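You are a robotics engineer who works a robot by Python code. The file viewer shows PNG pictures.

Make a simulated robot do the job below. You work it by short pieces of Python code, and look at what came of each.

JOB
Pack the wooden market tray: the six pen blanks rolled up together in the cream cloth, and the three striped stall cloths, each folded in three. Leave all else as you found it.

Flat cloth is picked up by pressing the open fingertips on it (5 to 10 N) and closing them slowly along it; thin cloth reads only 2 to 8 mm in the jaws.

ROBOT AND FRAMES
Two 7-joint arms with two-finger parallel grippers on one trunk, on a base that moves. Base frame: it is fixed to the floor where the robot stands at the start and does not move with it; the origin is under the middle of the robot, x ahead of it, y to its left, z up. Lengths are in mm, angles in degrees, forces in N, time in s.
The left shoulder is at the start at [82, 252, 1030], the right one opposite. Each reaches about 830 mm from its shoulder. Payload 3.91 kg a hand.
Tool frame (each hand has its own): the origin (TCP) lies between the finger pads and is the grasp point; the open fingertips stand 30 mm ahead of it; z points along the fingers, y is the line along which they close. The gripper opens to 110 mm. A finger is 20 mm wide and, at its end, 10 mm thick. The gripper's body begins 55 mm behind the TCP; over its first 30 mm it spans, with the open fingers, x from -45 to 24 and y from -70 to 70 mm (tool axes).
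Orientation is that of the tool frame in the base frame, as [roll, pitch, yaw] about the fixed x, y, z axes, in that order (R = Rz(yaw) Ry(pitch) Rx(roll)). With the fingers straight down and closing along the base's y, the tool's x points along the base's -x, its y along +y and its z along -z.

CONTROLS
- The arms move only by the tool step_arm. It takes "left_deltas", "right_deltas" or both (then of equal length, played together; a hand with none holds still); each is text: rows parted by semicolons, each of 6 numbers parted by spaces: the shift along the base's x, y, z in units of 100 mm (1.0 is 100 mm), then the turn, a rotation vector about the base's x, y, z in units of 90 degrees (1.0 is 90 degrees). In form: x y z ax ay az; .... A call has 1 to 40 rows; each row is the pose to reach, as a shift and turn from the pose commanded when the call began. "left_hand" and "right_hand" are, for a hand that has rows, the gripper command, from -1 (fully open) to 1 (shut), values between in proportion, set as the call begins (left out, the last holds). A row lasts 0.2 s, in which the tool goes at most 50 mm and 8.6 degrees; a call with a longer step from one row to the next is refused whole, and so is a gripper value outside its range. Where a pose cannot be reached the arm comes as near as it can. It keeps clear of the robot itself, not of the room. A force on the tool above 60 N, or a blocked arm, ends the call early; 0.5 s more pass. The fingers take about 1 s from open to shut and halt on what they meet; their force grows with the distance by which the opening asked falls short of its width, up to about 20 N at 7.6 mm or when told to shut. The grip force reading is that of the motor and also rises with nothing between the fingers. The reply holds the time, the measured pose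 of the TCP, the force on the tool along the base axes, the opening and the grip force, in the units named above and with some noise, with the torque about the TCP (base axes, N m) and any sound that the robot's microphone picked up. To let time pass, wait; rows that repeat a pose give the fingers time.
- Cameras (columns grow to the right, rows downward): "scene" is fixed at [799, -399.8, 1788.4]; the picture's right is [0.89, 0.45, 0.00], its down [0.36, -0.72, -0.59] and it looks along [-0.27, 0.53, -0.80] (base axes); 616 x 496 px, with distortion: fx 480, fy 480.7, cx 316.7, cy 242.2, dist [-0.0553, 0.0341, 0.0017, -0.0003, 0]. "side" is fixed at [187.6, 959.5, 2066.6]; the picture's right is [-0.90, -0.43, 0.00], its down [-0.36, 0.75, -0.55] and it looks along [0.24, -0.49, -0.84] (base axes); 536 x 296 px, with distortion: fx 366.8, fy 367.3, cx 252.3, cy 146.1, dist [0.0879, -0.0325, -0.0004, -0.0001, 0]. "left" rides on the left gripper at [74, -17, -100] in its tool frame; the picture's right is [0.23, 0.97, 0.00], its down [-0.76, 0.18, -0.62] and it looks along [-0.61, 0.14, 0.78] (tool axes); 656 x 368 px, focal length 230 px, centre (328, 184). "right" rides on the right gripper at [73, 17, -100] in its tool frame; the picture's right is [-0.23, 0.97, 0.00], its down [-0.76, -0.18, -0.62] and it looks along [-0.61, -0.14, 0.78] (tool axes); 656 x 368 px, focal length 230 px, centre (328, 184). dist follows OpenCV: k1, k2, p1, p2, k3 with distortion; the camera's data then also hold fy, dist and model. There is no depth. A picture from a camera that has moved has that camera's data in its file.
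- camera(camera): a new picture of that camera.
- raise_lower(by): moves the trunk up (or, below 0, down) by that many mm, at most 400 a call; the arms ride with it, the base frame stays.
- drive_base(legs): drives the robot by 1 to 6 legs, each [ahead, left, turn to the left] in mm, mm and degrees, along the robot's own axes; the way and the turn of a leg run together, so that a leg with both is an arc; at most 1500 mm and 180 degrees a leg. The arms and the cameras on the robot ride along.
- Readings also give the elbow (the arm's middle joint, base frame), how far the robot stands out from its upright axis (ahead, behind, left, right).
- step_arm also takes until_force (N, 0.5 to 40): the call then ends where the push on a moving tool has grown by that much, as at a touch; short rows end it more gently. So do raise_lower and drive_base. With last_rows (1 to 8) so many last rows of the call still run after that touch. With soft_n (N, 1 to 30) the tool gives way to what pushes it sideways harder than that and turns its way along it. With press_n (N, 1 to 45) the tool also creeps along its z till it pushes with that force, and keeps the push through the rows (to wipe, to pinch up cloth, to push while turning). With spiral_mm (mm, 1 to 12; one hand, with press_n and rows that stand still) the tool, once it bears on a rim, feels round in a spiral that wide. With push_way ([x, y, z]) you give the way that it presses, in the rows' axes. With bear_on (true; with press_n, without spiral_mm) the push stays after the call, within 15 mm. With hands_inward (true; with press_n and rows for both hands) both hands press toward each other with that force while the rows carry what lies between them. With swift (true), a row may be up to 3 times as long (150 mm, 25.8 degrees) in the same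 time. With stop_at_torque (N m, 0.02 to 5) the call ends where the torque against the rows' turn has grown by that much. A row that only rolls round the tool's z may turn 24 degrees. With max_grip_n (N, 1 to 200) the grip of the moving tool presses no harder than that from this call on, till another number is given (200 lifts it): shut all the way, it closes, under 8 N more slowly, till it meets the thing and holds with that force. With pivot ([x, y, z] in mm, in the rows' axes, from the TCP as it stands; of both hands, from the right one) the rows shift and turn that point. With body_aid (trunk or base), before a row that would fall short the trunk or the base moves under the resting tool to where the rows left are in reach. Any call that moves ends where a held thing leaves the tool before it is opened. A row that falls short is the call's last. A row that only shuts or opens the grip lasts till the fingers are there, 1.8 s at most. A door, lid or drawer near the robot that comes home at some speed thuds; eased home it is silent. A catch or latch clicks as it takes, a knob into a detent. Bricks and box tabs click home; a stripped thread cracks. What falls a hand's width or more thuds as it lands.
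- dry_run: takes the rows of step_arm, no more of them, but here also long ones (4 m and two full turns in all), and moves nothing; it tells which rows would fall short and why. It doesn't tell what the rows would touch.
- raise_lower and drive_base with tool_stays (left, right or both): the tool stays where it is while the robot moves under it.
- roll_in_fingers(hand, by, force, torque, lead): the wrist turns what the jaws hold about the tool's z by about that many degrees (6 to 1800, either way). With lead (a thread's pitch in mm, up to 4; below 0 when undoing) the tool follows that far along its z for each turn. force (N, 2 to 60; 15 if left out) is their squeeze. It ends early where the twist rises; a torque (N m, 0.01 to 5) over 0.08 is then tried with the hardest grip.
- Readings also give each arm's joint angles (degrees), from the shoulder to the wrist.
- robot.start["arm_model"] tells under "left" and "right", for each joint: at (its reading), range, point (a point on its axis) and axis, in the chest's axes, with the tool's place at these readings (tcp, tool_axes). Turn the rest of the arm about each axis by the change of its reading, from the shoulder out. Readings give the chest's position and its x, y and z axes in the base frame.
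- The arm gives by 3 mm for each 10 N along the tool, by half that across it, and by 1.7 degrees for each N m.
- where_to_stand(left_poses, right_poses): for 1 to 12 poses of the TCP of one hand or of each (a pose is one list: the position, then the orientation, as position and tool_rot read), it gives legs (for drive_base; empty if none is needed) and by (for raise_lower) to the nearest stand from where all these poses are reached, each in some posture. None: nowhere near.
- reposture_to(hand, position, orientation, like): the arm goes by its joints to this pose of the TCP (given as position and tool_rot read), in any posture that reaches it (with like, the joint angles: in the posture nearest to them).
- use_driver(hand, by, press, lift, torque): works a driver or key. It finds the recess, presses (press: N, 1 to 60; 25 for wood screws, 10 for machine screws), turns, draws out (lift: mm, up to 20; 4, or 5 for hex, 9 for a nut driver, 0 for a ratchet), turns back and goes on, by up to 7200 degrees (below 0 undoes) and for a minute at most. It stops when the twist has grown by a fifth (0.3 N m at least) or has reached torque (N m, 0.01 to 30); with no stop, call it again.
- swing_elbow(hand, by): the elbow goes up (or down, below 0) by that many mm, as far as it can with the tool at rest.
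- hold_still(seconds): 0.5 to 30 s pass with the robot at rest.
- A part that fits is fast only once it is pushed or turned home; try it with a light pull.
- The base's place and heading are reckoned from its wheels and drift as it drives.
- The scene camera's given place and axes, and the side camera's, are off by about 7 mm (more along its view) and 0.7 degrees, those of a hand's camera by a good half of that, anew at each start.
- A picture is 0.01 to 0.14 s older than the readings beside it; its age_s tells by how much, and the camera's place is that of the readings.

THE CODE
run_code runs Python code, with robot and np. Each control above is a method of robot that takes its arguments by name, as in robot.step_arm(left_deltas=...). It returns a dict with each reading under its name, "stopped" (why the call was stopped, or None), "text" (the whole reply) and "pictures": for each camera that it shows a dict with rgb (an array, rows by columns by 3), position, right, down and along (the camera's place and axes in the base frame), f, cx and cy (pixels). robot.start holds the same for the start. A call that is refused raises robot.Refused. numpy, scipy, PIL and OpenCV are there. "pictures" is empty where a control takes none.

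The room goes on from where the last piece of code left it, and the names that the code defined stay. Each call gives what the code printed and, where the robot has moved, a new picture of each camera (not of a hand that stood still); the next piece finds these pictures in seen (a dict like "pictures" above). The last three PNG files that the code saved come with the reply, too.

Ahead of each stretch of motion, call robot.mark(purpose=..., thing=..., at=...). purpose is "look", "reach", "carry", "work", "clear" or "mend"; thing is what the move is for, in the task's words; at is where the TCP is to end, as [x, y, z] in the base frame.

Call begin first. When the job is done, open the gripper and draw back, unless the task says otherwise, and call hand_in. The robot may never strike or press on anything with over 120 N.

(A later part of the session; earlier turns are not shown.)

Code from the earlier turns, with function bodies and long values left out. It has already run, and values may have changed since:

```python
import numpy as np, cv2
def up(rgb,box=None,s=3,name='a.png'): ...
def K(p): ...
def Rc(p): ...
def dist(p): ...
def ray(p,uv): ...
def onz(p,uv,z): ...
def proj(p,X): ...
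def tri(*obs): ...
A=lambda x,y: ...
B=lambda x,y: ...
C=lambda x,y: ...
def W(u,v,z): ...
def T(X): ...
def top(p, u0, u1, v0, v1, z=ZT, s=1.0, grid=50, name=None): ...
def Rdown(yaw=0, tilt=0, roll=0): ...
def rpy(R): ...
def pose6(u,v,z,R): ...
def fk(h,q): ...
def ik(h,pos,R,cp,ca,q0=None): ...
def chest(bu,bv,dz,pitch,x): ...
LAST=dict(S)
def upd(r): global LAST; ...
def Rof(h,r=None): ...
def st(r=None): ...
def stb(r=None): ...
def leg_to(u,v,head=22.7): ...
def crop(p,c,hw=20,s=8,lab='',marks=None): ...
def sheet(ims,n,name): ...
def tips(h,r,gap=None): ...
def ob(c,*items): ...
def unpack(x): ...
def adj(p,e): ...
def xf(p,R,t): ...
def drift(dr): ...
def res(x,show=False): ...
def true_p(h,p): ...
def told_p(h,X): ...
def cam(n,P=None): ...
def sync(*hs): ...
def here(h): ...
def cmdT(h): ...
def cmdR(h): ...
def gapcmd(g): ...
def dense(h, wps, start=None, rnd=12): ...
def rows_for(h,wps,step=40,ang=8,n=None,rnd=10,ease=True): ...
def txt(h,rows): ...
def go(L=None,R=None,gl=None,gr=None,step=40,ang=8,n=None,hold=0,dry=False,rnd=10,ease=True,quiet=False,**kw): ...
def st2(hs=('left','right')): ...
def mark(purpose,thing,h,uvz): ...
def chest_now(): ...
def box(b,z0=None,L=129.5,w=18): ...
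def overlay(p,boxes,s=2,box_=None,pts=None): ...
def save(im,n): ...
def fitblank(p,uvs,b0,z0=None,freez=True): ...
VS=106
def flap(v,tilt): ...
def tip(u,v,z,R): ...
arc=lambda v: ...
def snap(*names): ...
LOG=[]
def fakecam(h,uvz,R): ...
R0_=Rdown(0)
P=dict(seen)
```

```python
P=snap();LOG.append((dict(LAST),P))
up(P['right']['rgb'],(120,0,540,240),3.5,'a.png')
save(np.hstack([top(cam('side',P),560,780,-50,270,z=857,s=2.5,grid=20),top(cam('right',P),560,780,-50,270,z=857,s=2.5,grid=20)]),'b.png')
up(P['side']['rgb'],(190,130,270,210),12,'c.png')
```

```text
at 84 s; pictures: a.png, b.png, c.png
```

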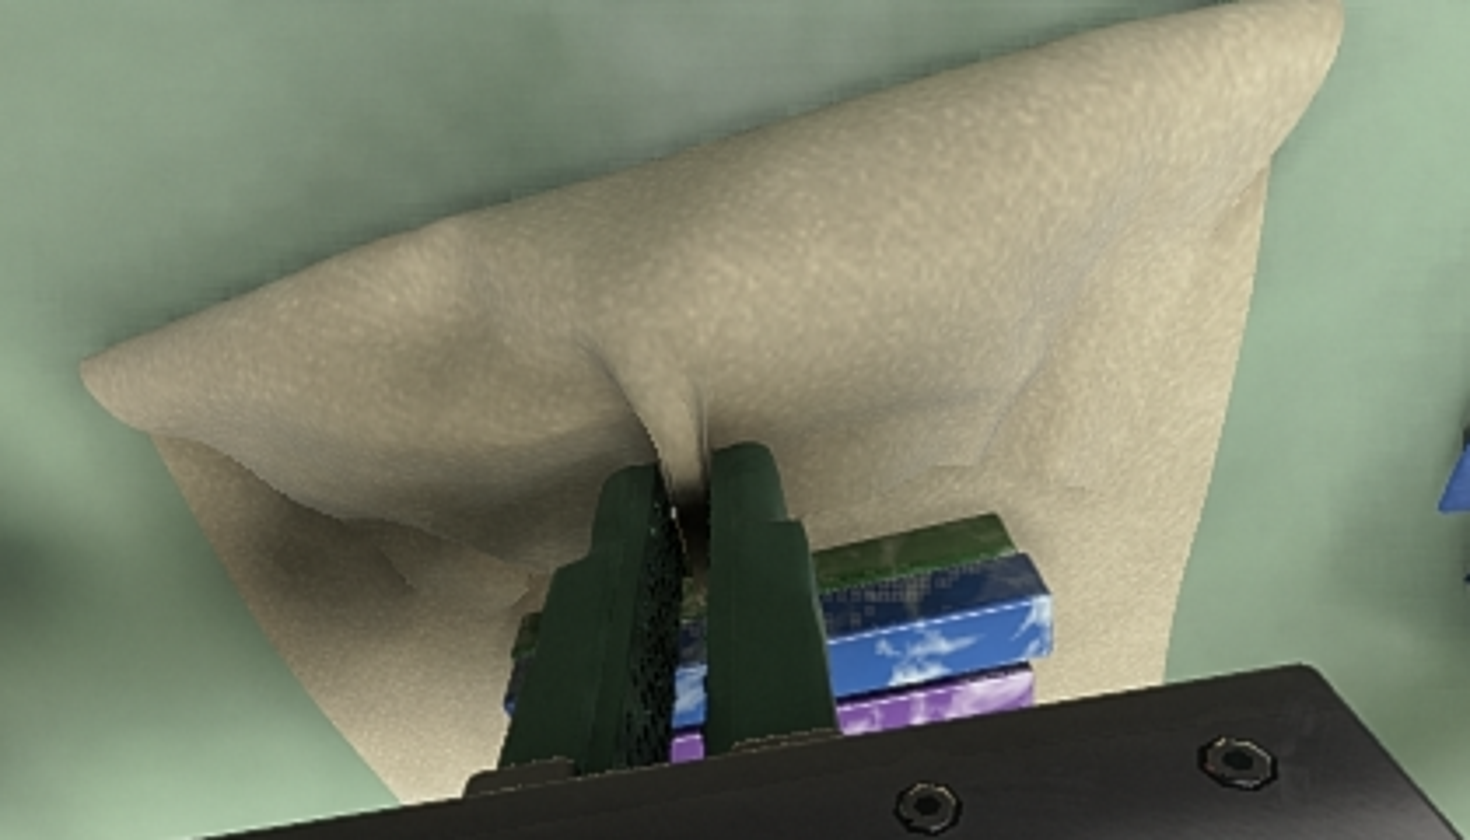

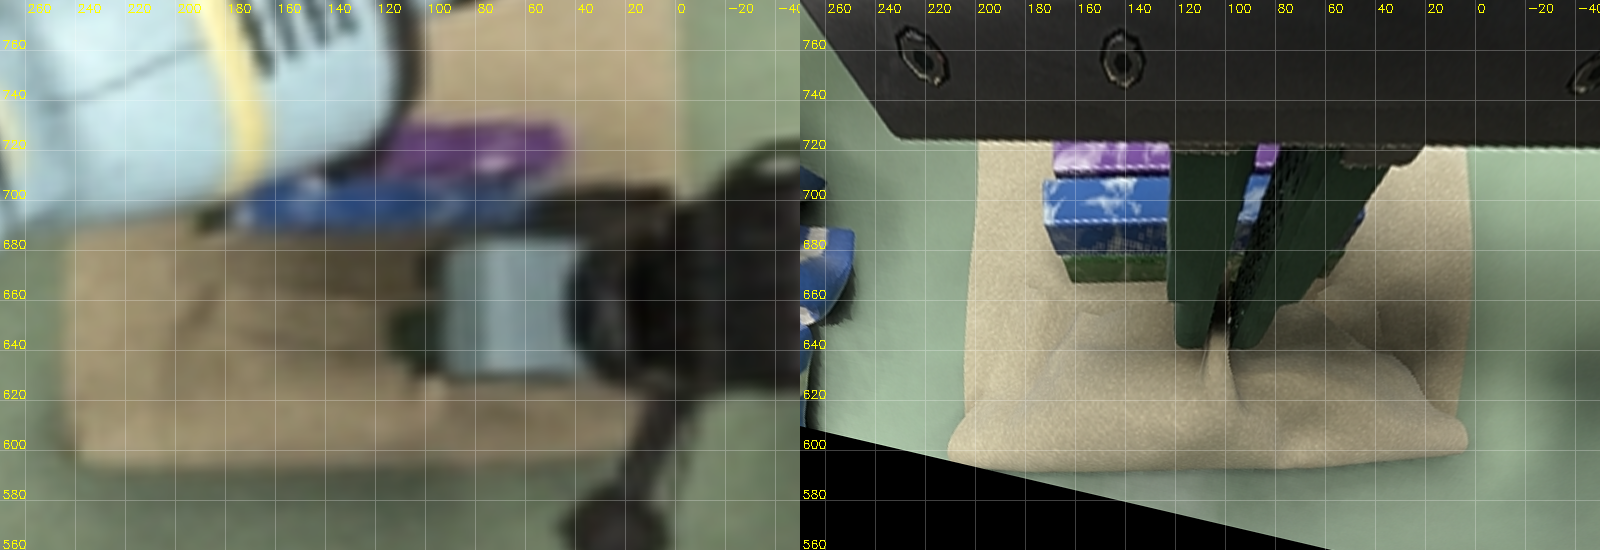

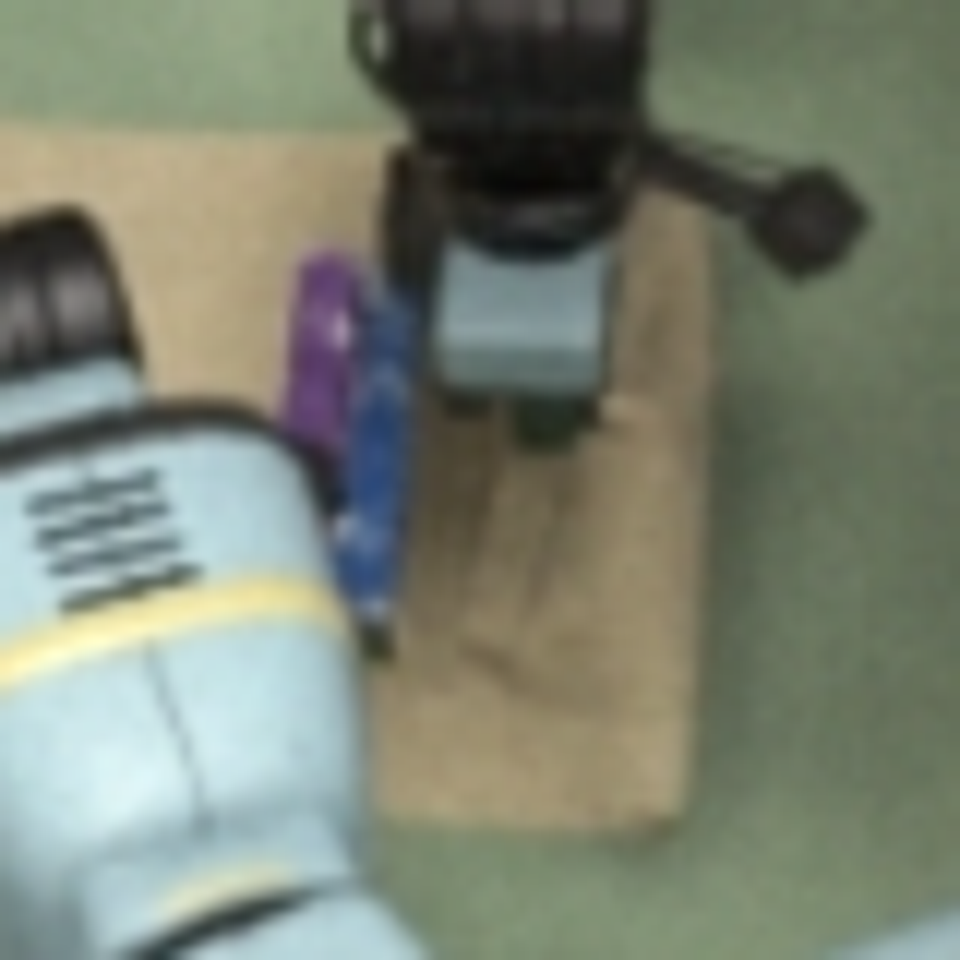

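```python
mark('mend','cream cloth','right',(522,VS,885))
wp=[tip(620,VS,892,Rdown(0,4)),tip(575,VS,893,Rdown(0,12)),tip(535,VS,862,Rdown(0,20))]
r=go(R=wp,step=22,dry=True)
if 'every row' in r['text']: go(R=wp,step=22)
```

```text
dry 8 every row is in reach
t 86.5 stopped None ["right joints allow a turn about the tool's z of: [80.0, -150.0]"]
  right [524.6 105.7 887.6] F [ 1.   0.  -0.2] gap 8.4 gf 5.5 q [  87    9 -112  129   44  -94  126]
at 87 s; pictures: scene, right, side
```

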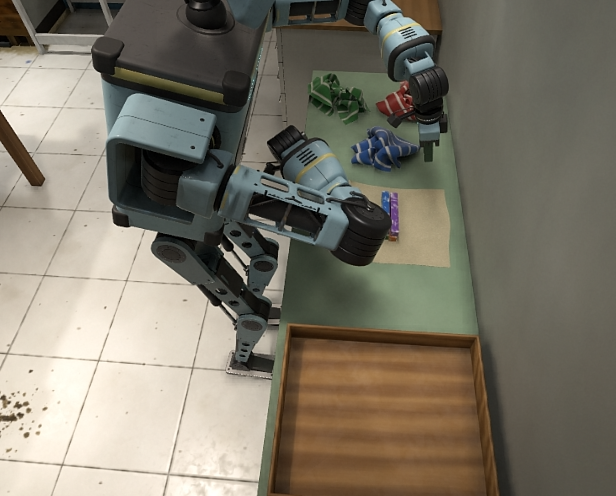

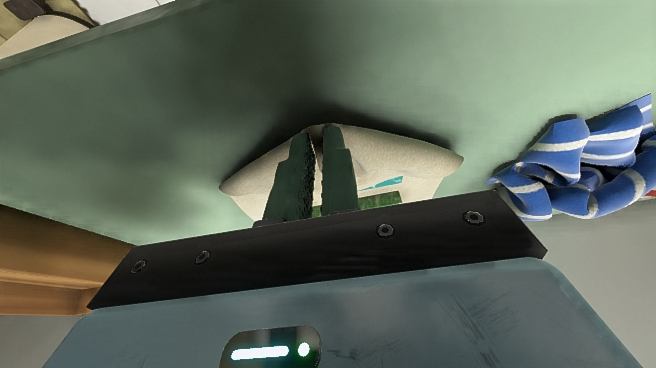

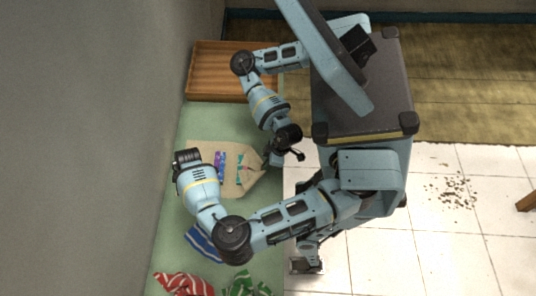

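```python
P=snap();LOG.append((dict(LAST),P))
up(P['right']['rgb'],(200,100,480,240),5.5,'a.png')
save(np.hstack([top(cam('side',P),480,880,-50,270,z=835,s=2.2,grid=20),top(cam('scene',P),480,880,-50,270,z=835,s=2.2,grid=20)]),'b.png')
up(P['side']['rgb'],(200,130,280,210),12,'c.png')
```

```text
at 87 s; pictures: a.png, b.png, c.png
```

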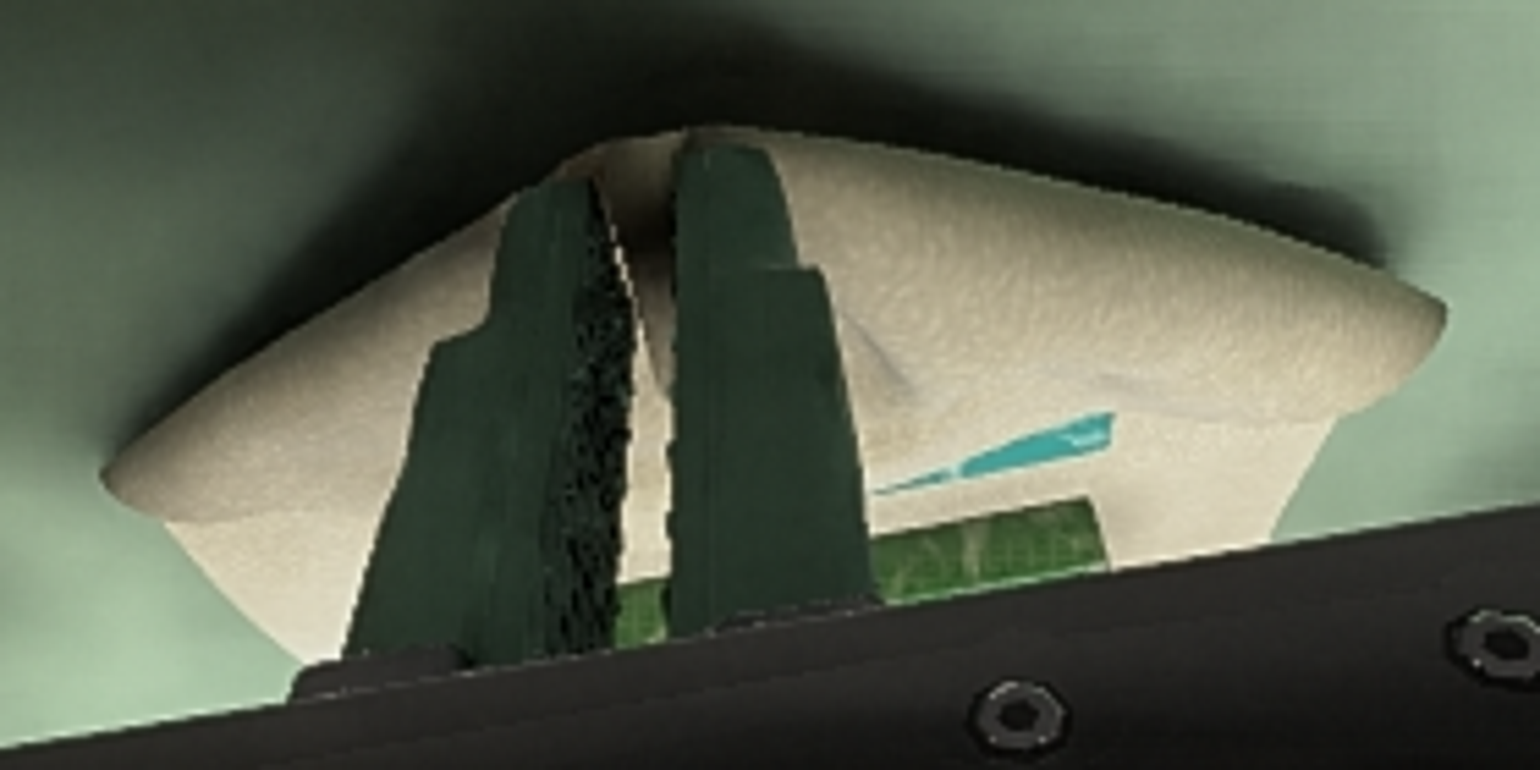

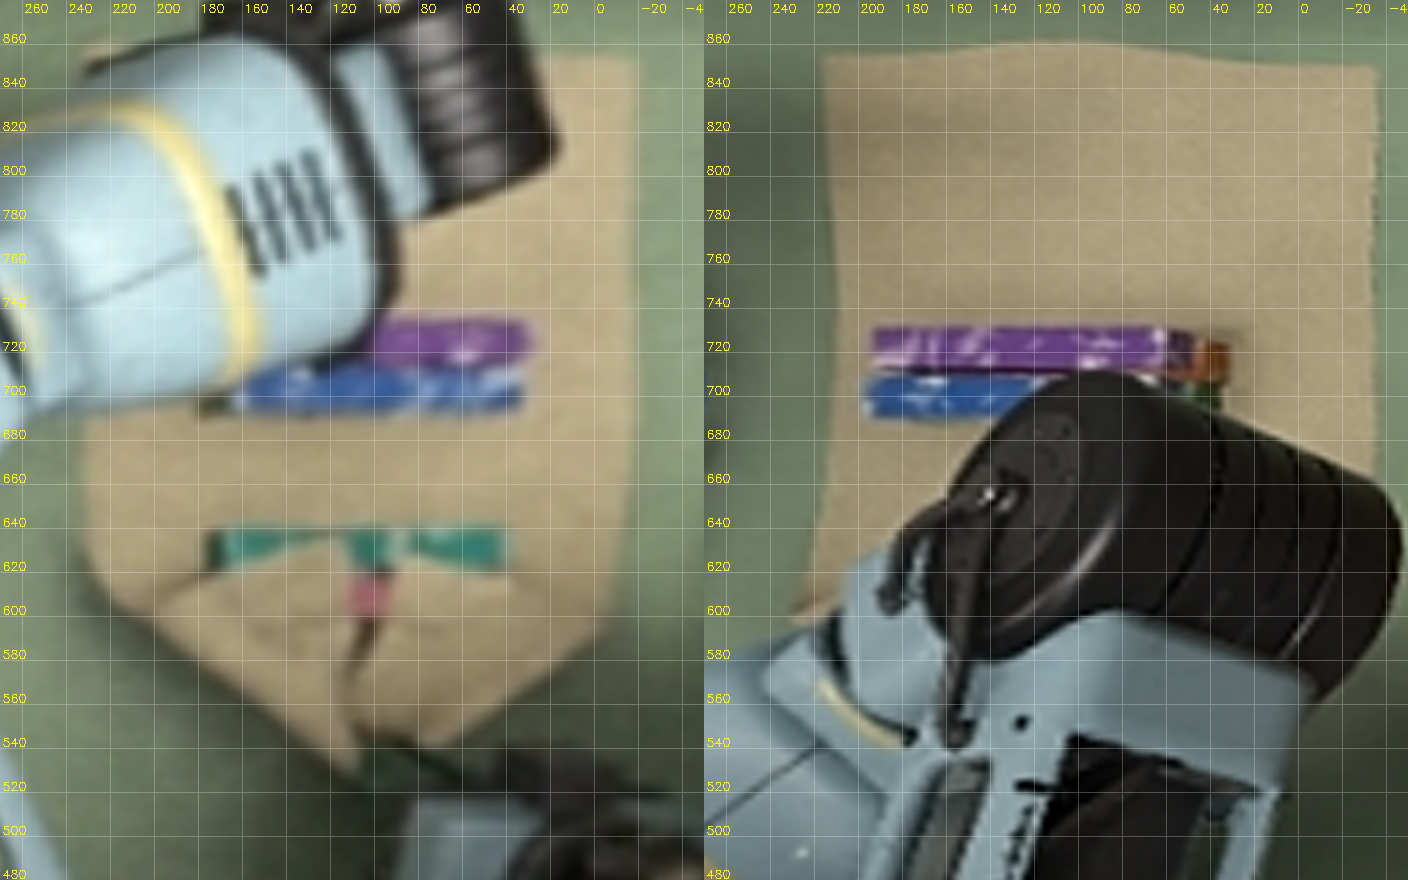

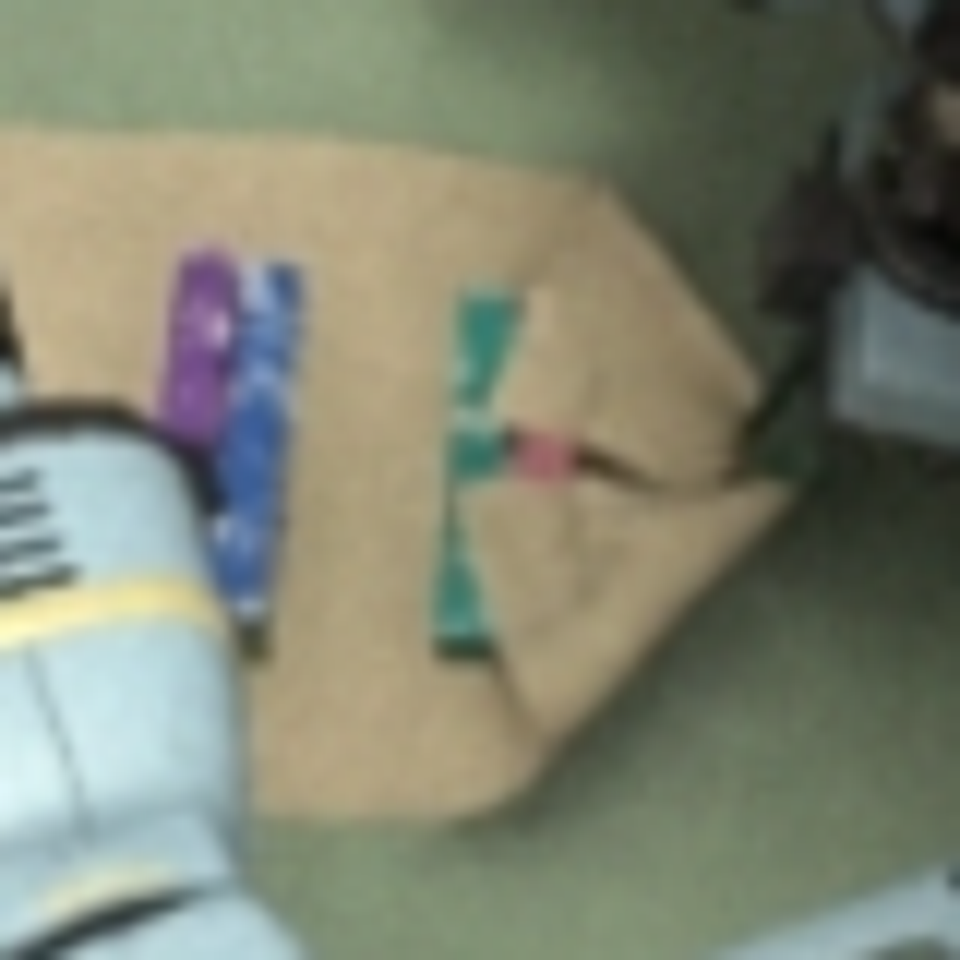

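```python
mark('mend','cream cloth','right',(640,VS,900))
wp=[tip(562,VS,882,Rdown(0,12)),tip(603,VS,884,Rdown(0,4)),tip(640,VS,870,Rdown(0,0))]
go(R=wp,step=18)
```

```text
t 89.3 stopped None ["right joints allow a turn about the tool's z of: [100.0, -260.0]"]
  right [639.4 106.3 897.2] F [-0.  -0.1  0.1] gap 8.4 gf 5.5 q [  91   16 -100  105   73  -81   91]
at 89 s; pictures: scene, right, side
```

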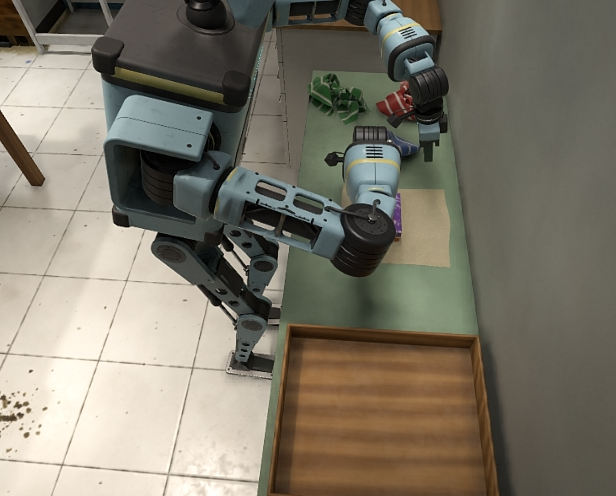

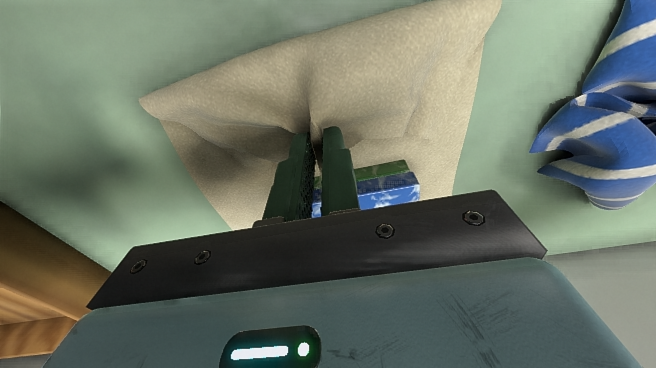

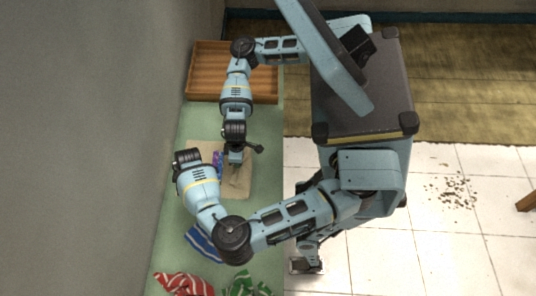

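```python
P=snap();LOG.append((dict(LAST),P))
up(P['right']['rgb'],(120,0,540,240),3.5,'a.png')
save(np.hstack([top(cam('side',P),540,800,-50,270,z=840,s=2.5,grid=20),top(cam('right',P),540,800,-50,270,z=840,s=2.5,grid=20)]),'b.png')
```

```text
at 89 s; pictures: a.png, b.png
```

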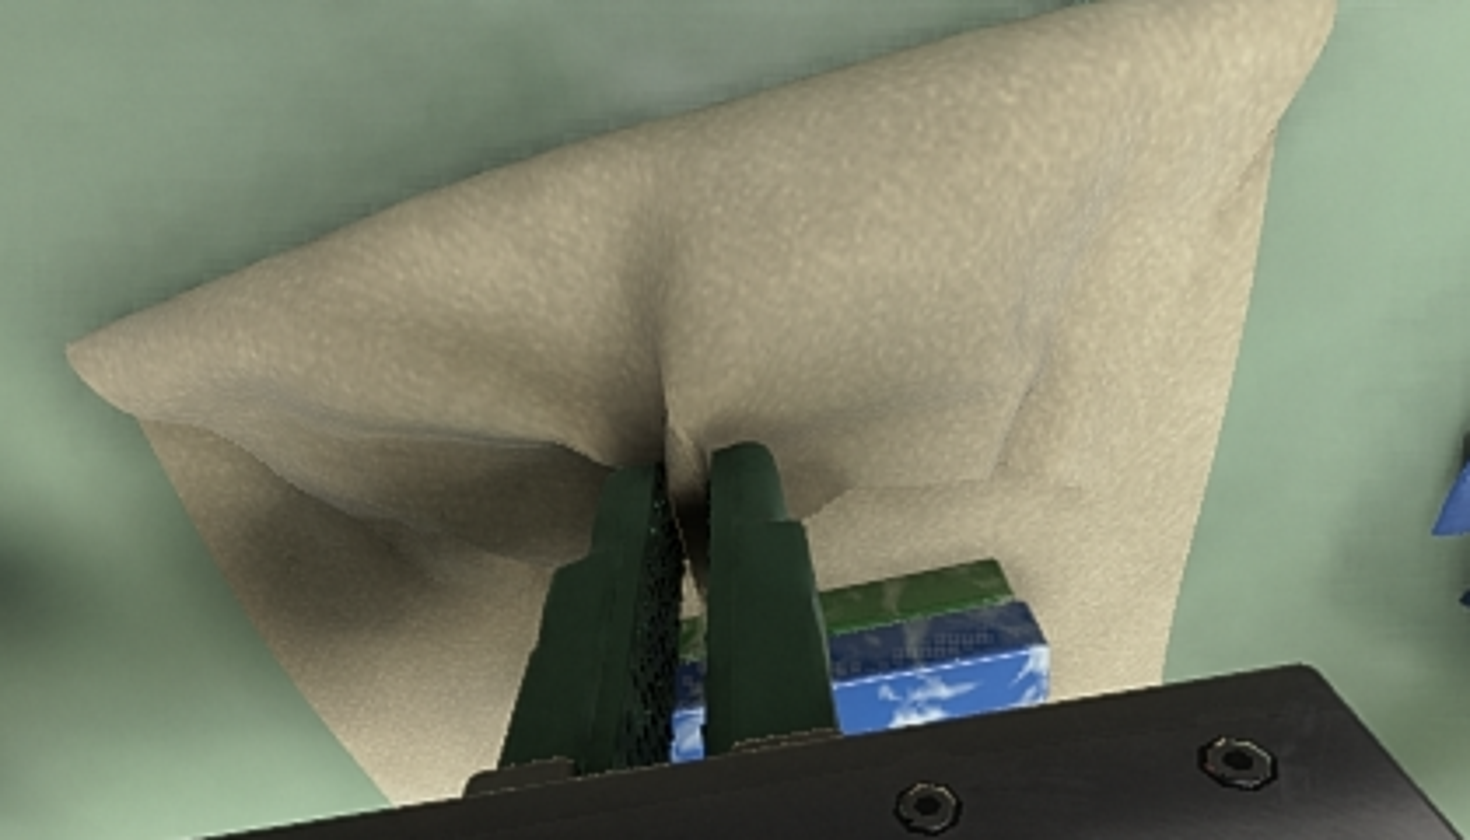

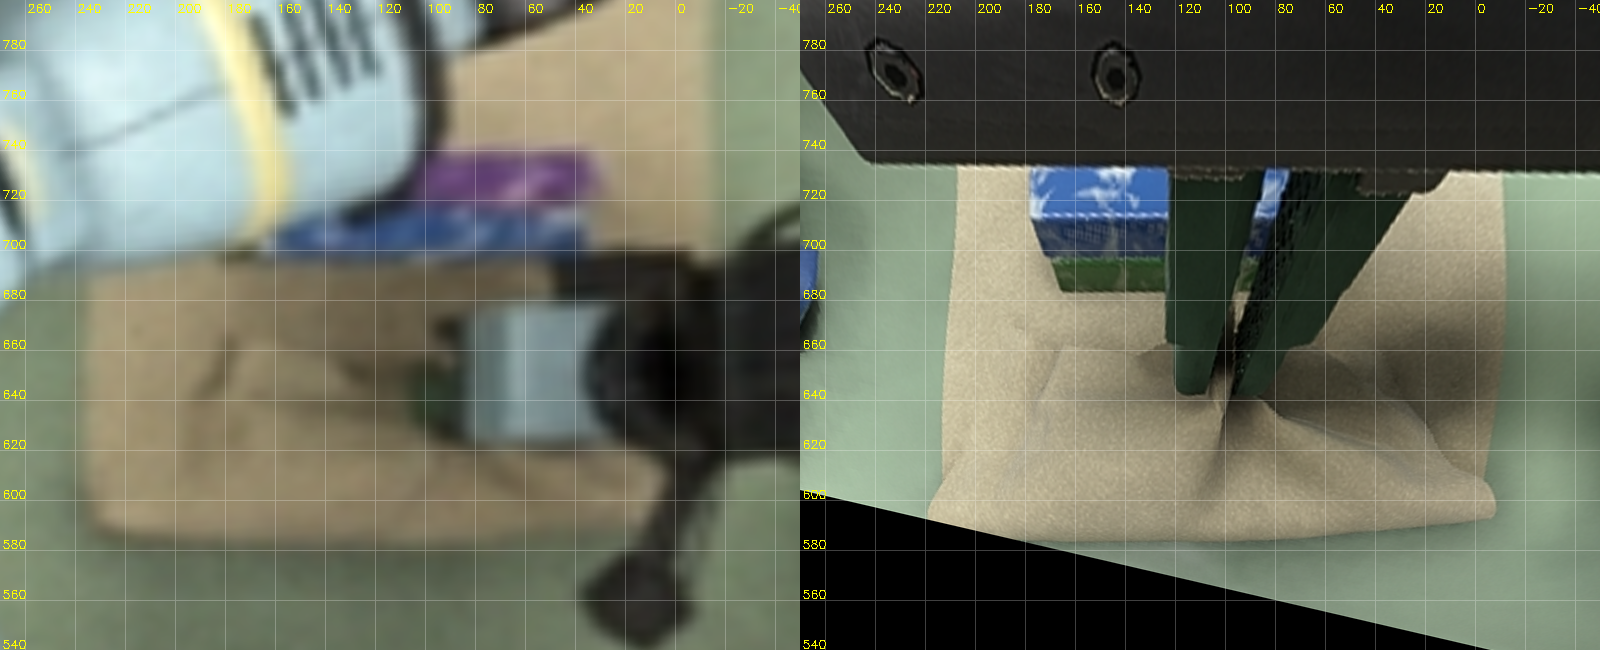

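```python
mark('mend','pen blanks','left',(702,VS,854))
Lw=[tip(775,150,900,Rdown(0,-3)),tip(760,VS,875,Rdown(0,-8)),tip(758,VS,827,Rdown(0,-10))]
Rw=[tip(648,VS,893,Rdown(0,25))]
Lw2=[tip(720,VS,828,Rdown(0,-24)),tip(686,VS,829,Rdown(0,-35))]
r=go(L=Lw+Lw2,R=Rw,dry=True)
if 'every row' in r['text']:
    go(L=Lw,R=Rw,gl=70)
```

```text
dry 10 every row is in reach
t 91.1 stopped None ["left joints allow a turn about the tool's z of: [220.0, -110.0]", "right joints allow a turn about the tool's z of: [130.0, -200.0]"]
  left [763.4 104.7 855.2] F [0.5 0.1 0.3] gap 69.9 gf 0.1 q [ 88   1 -97  57  88 -81  57]
  right [634.9 106.1 917.8] F [-0.2 -0.   0. ] gap 8.4 gf 5.2 q [  94   14 -107  120   47  -87  112]
at 91 s; pictures: scene, right, left, side
```

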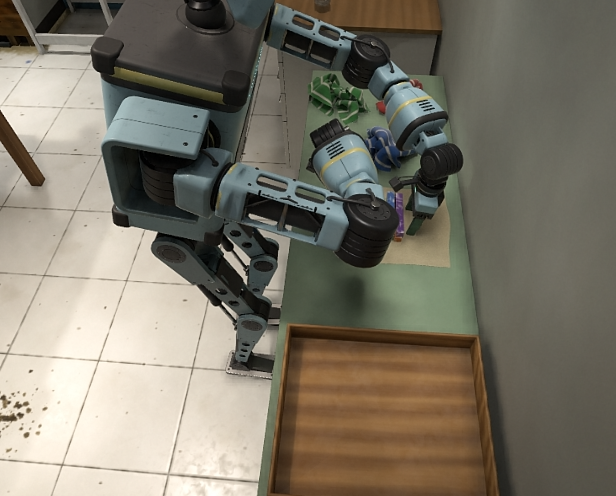

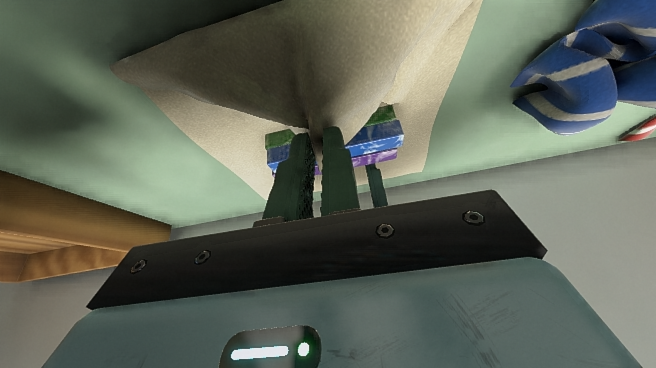

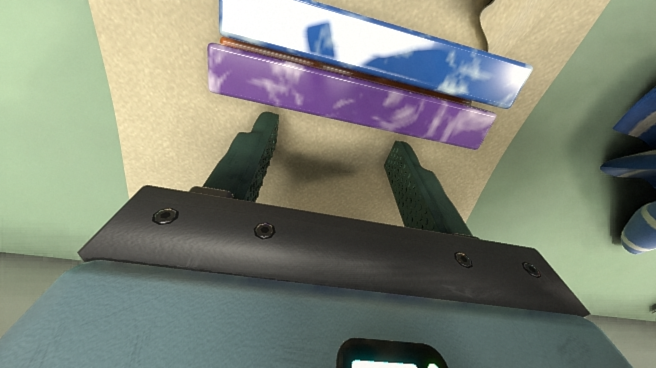

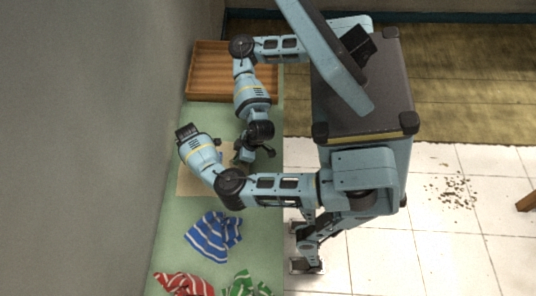

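```python
go(L=Lw2,step=8,ang=4,rnd=3)
```

```text
t 93.2 stopped None ["left joints allow a turn about the tool's z of: [220.0, -120.0]"]
  left [703.7 105.8 852.7] F [ 1.2  0.3 -0.1] gap 69.9 gf 0.1 q [ 84  -4 -94  45 103 -96  49]
at 93 s; pictures: scene, left, side
```

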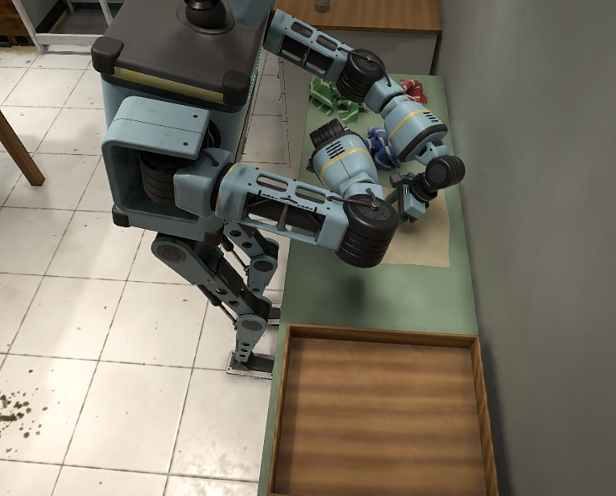

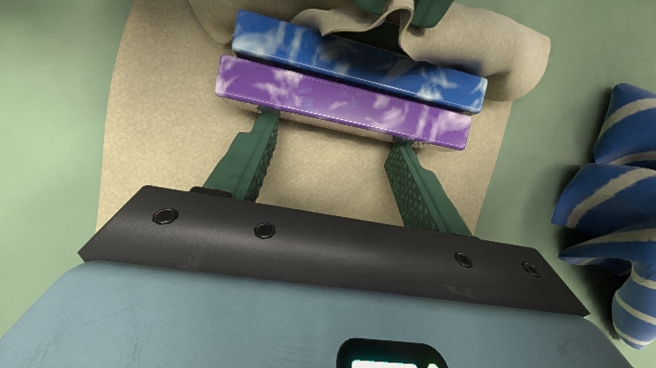

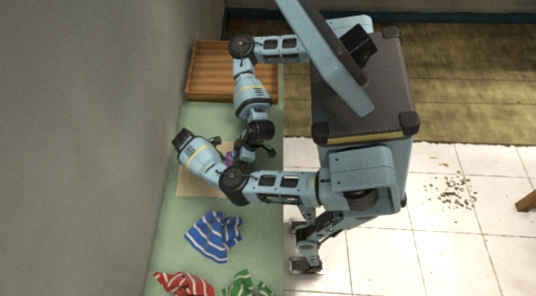

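```python
P=snap();LOG.append((dict(LAST),P))
up(P['right']['rgb'],(100,0,520,240),3.5,'a.png');up(P['left']['rgb'],(60,0,656,240),2.6,'c.png')
save(np.hstack([top(cam('left',P),560,800,-50,270,z=857,s=2.5,grid=20),top(cam('scene',P),560,800,-50,270,z=857,s=2.5,grid=20)]),'b.png')
```

```text
at 94 s; pictures: a.png, c.png, b.png
```

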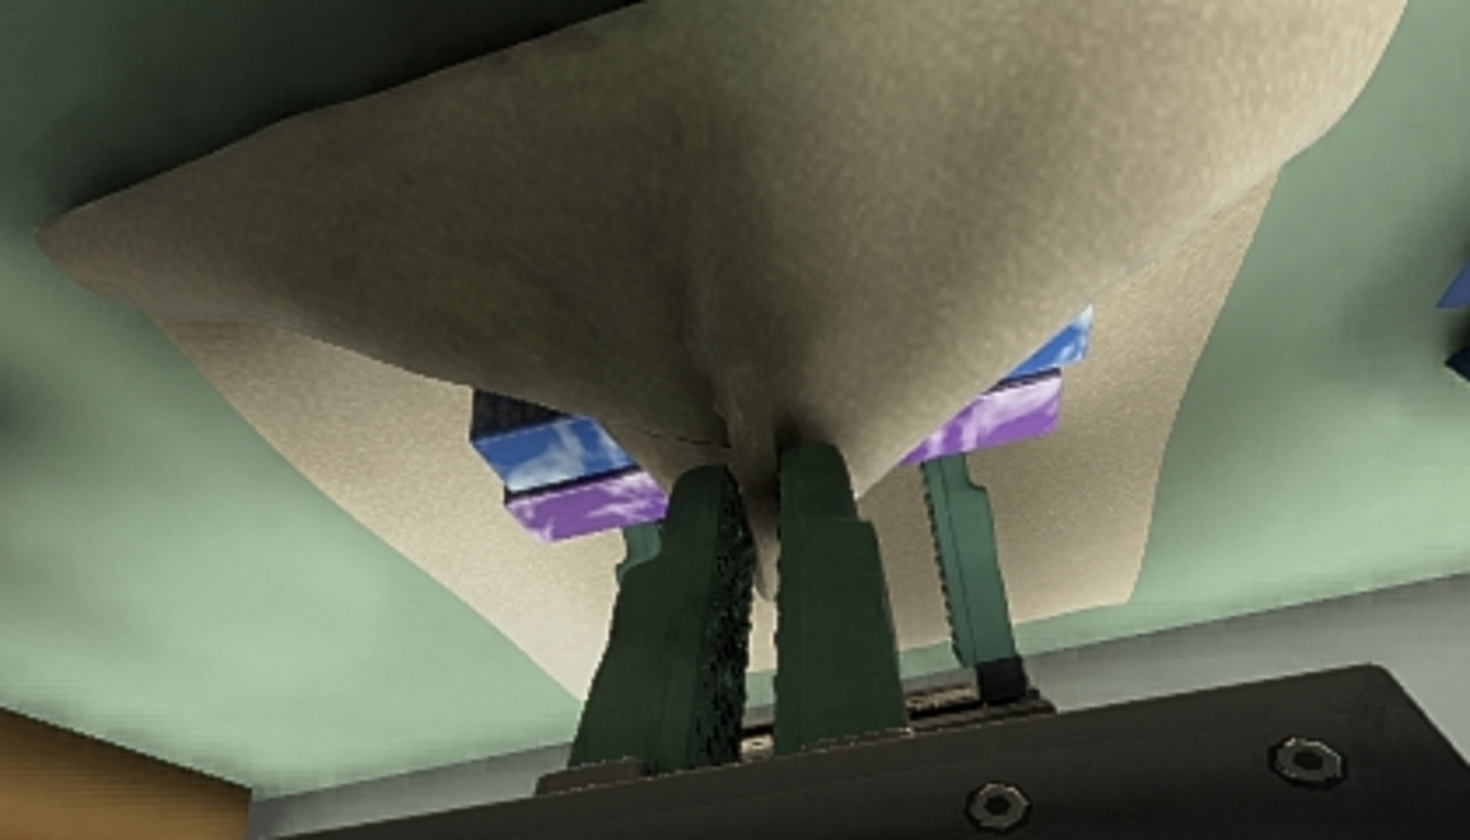

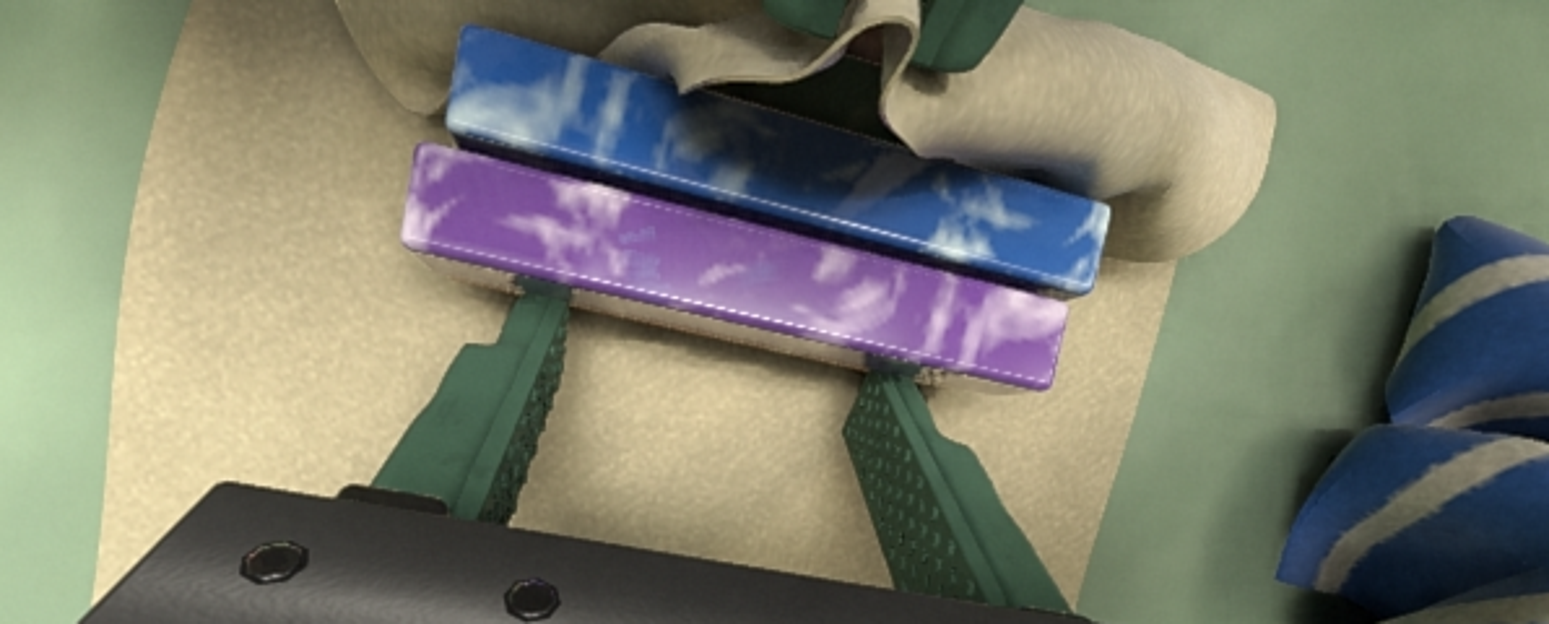

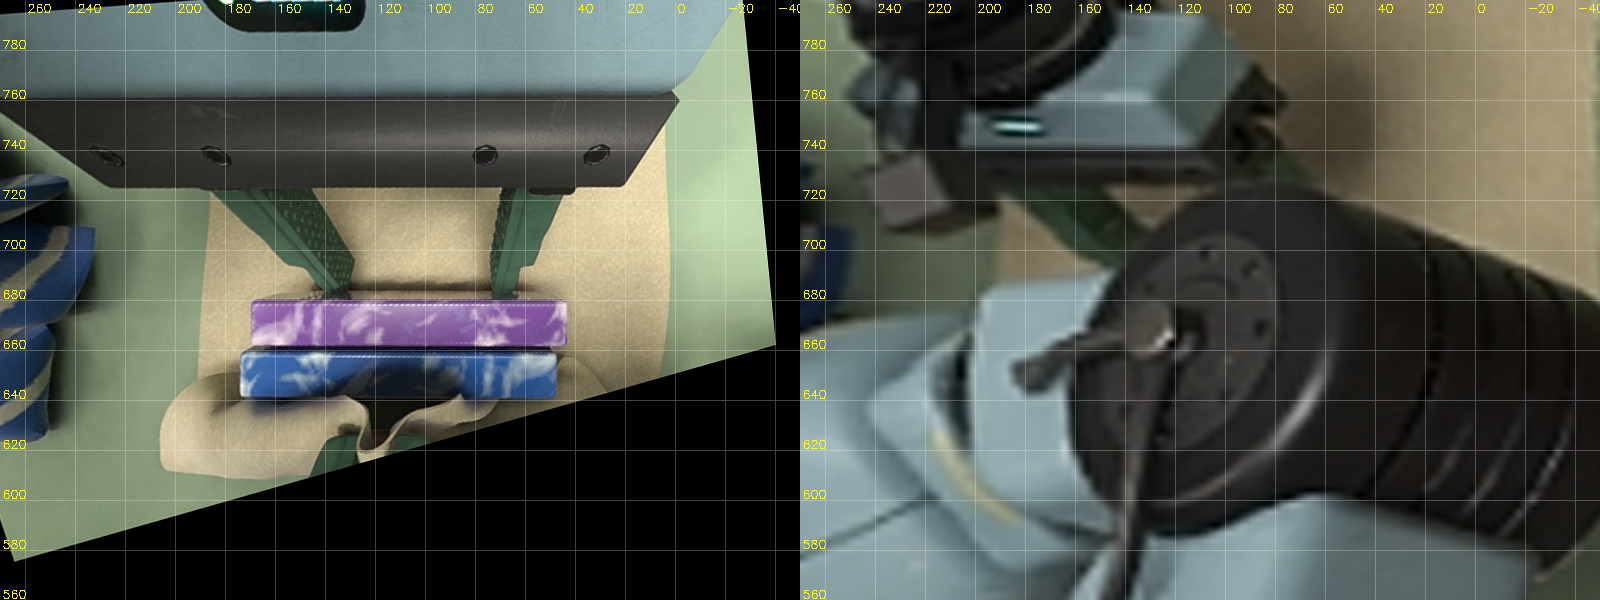

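```python
mark('work','cream cloth','right',(678,VS,894))
go(L=[tip(715,VS,836,Rdown(0,-28)),tip(770,150,880,Rdown(0,-8)),tip(815,215,890,Rdown(0,8))],R=[tip(650,VS,897,Rdown(0,22)),tip(664,VS,892,Rdown(0,14)),tip(675,VS,878,Rdown(0,6)),tip(680,VS,864,Rdown(0,0))],gl=36,step=22,ang=5)
```

```text
t 95.9 stopped None ["left joints allow a turn about the tool's z of: [230.0, -110.0]", "right joints allow a turn about the tool's z of: [90.0, -250.0]"]
  left [810.5 214.5 918.9] F [-0.2 -0.2  0.2] gap 35.9 gf 0.0 q [ 97  22 -98  82  76 -74  64]
  right [679.  106.4 891.8] F [-0.3  0.1  0.4] gap 8.4 gf 5.8 q [  91   15 -100   97   75  -79   84]
at 96 s; pictures: scene, right, left, side
```

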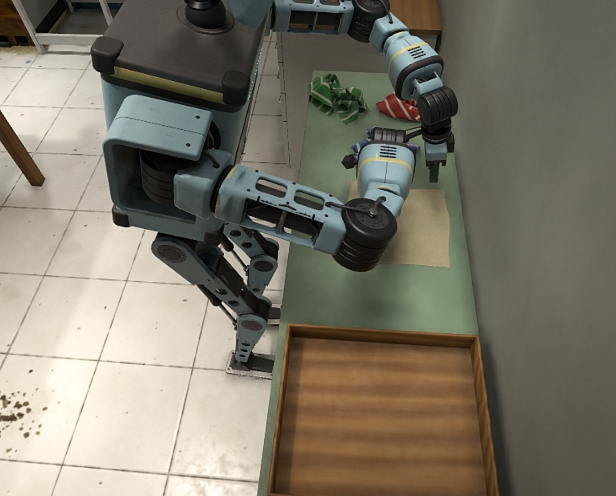

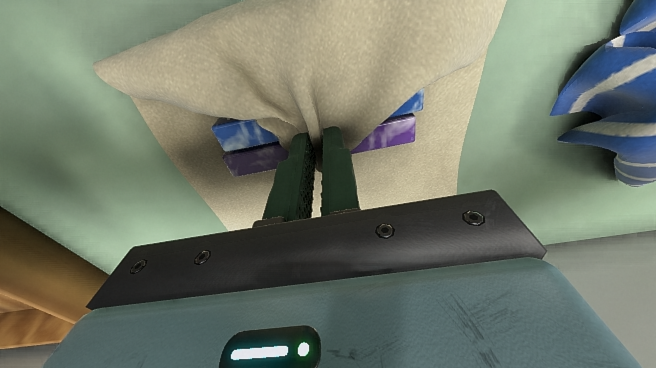

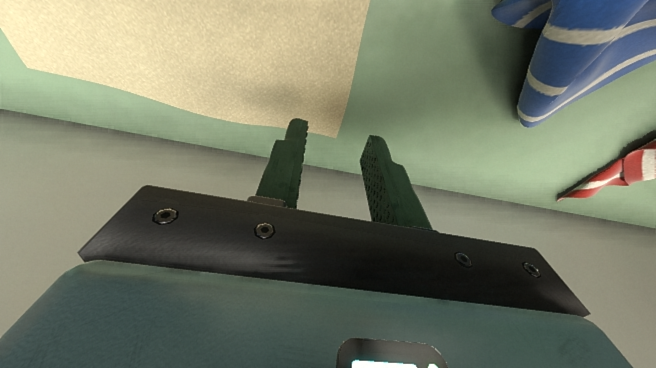

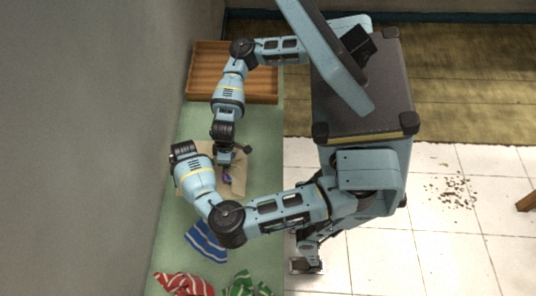

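```python
P=snap();LOG.append((dict(LAST),P))
up(P['right']['rgb'],(100,0,560,240),3.3,'a.png');up(P['side']['rgb'],(190,130,270,210),12,'c.png')
save(np.hstack([top(cam('right',P),560,800,-50,270,z=845,s=2.5,grid=20),top(cam('side',P),560,800,-50,270,z=845,s=2.5,grid=20)]),'b.png')
```

```text
at 96 s; pictures: a.png, c.png, b.png
```

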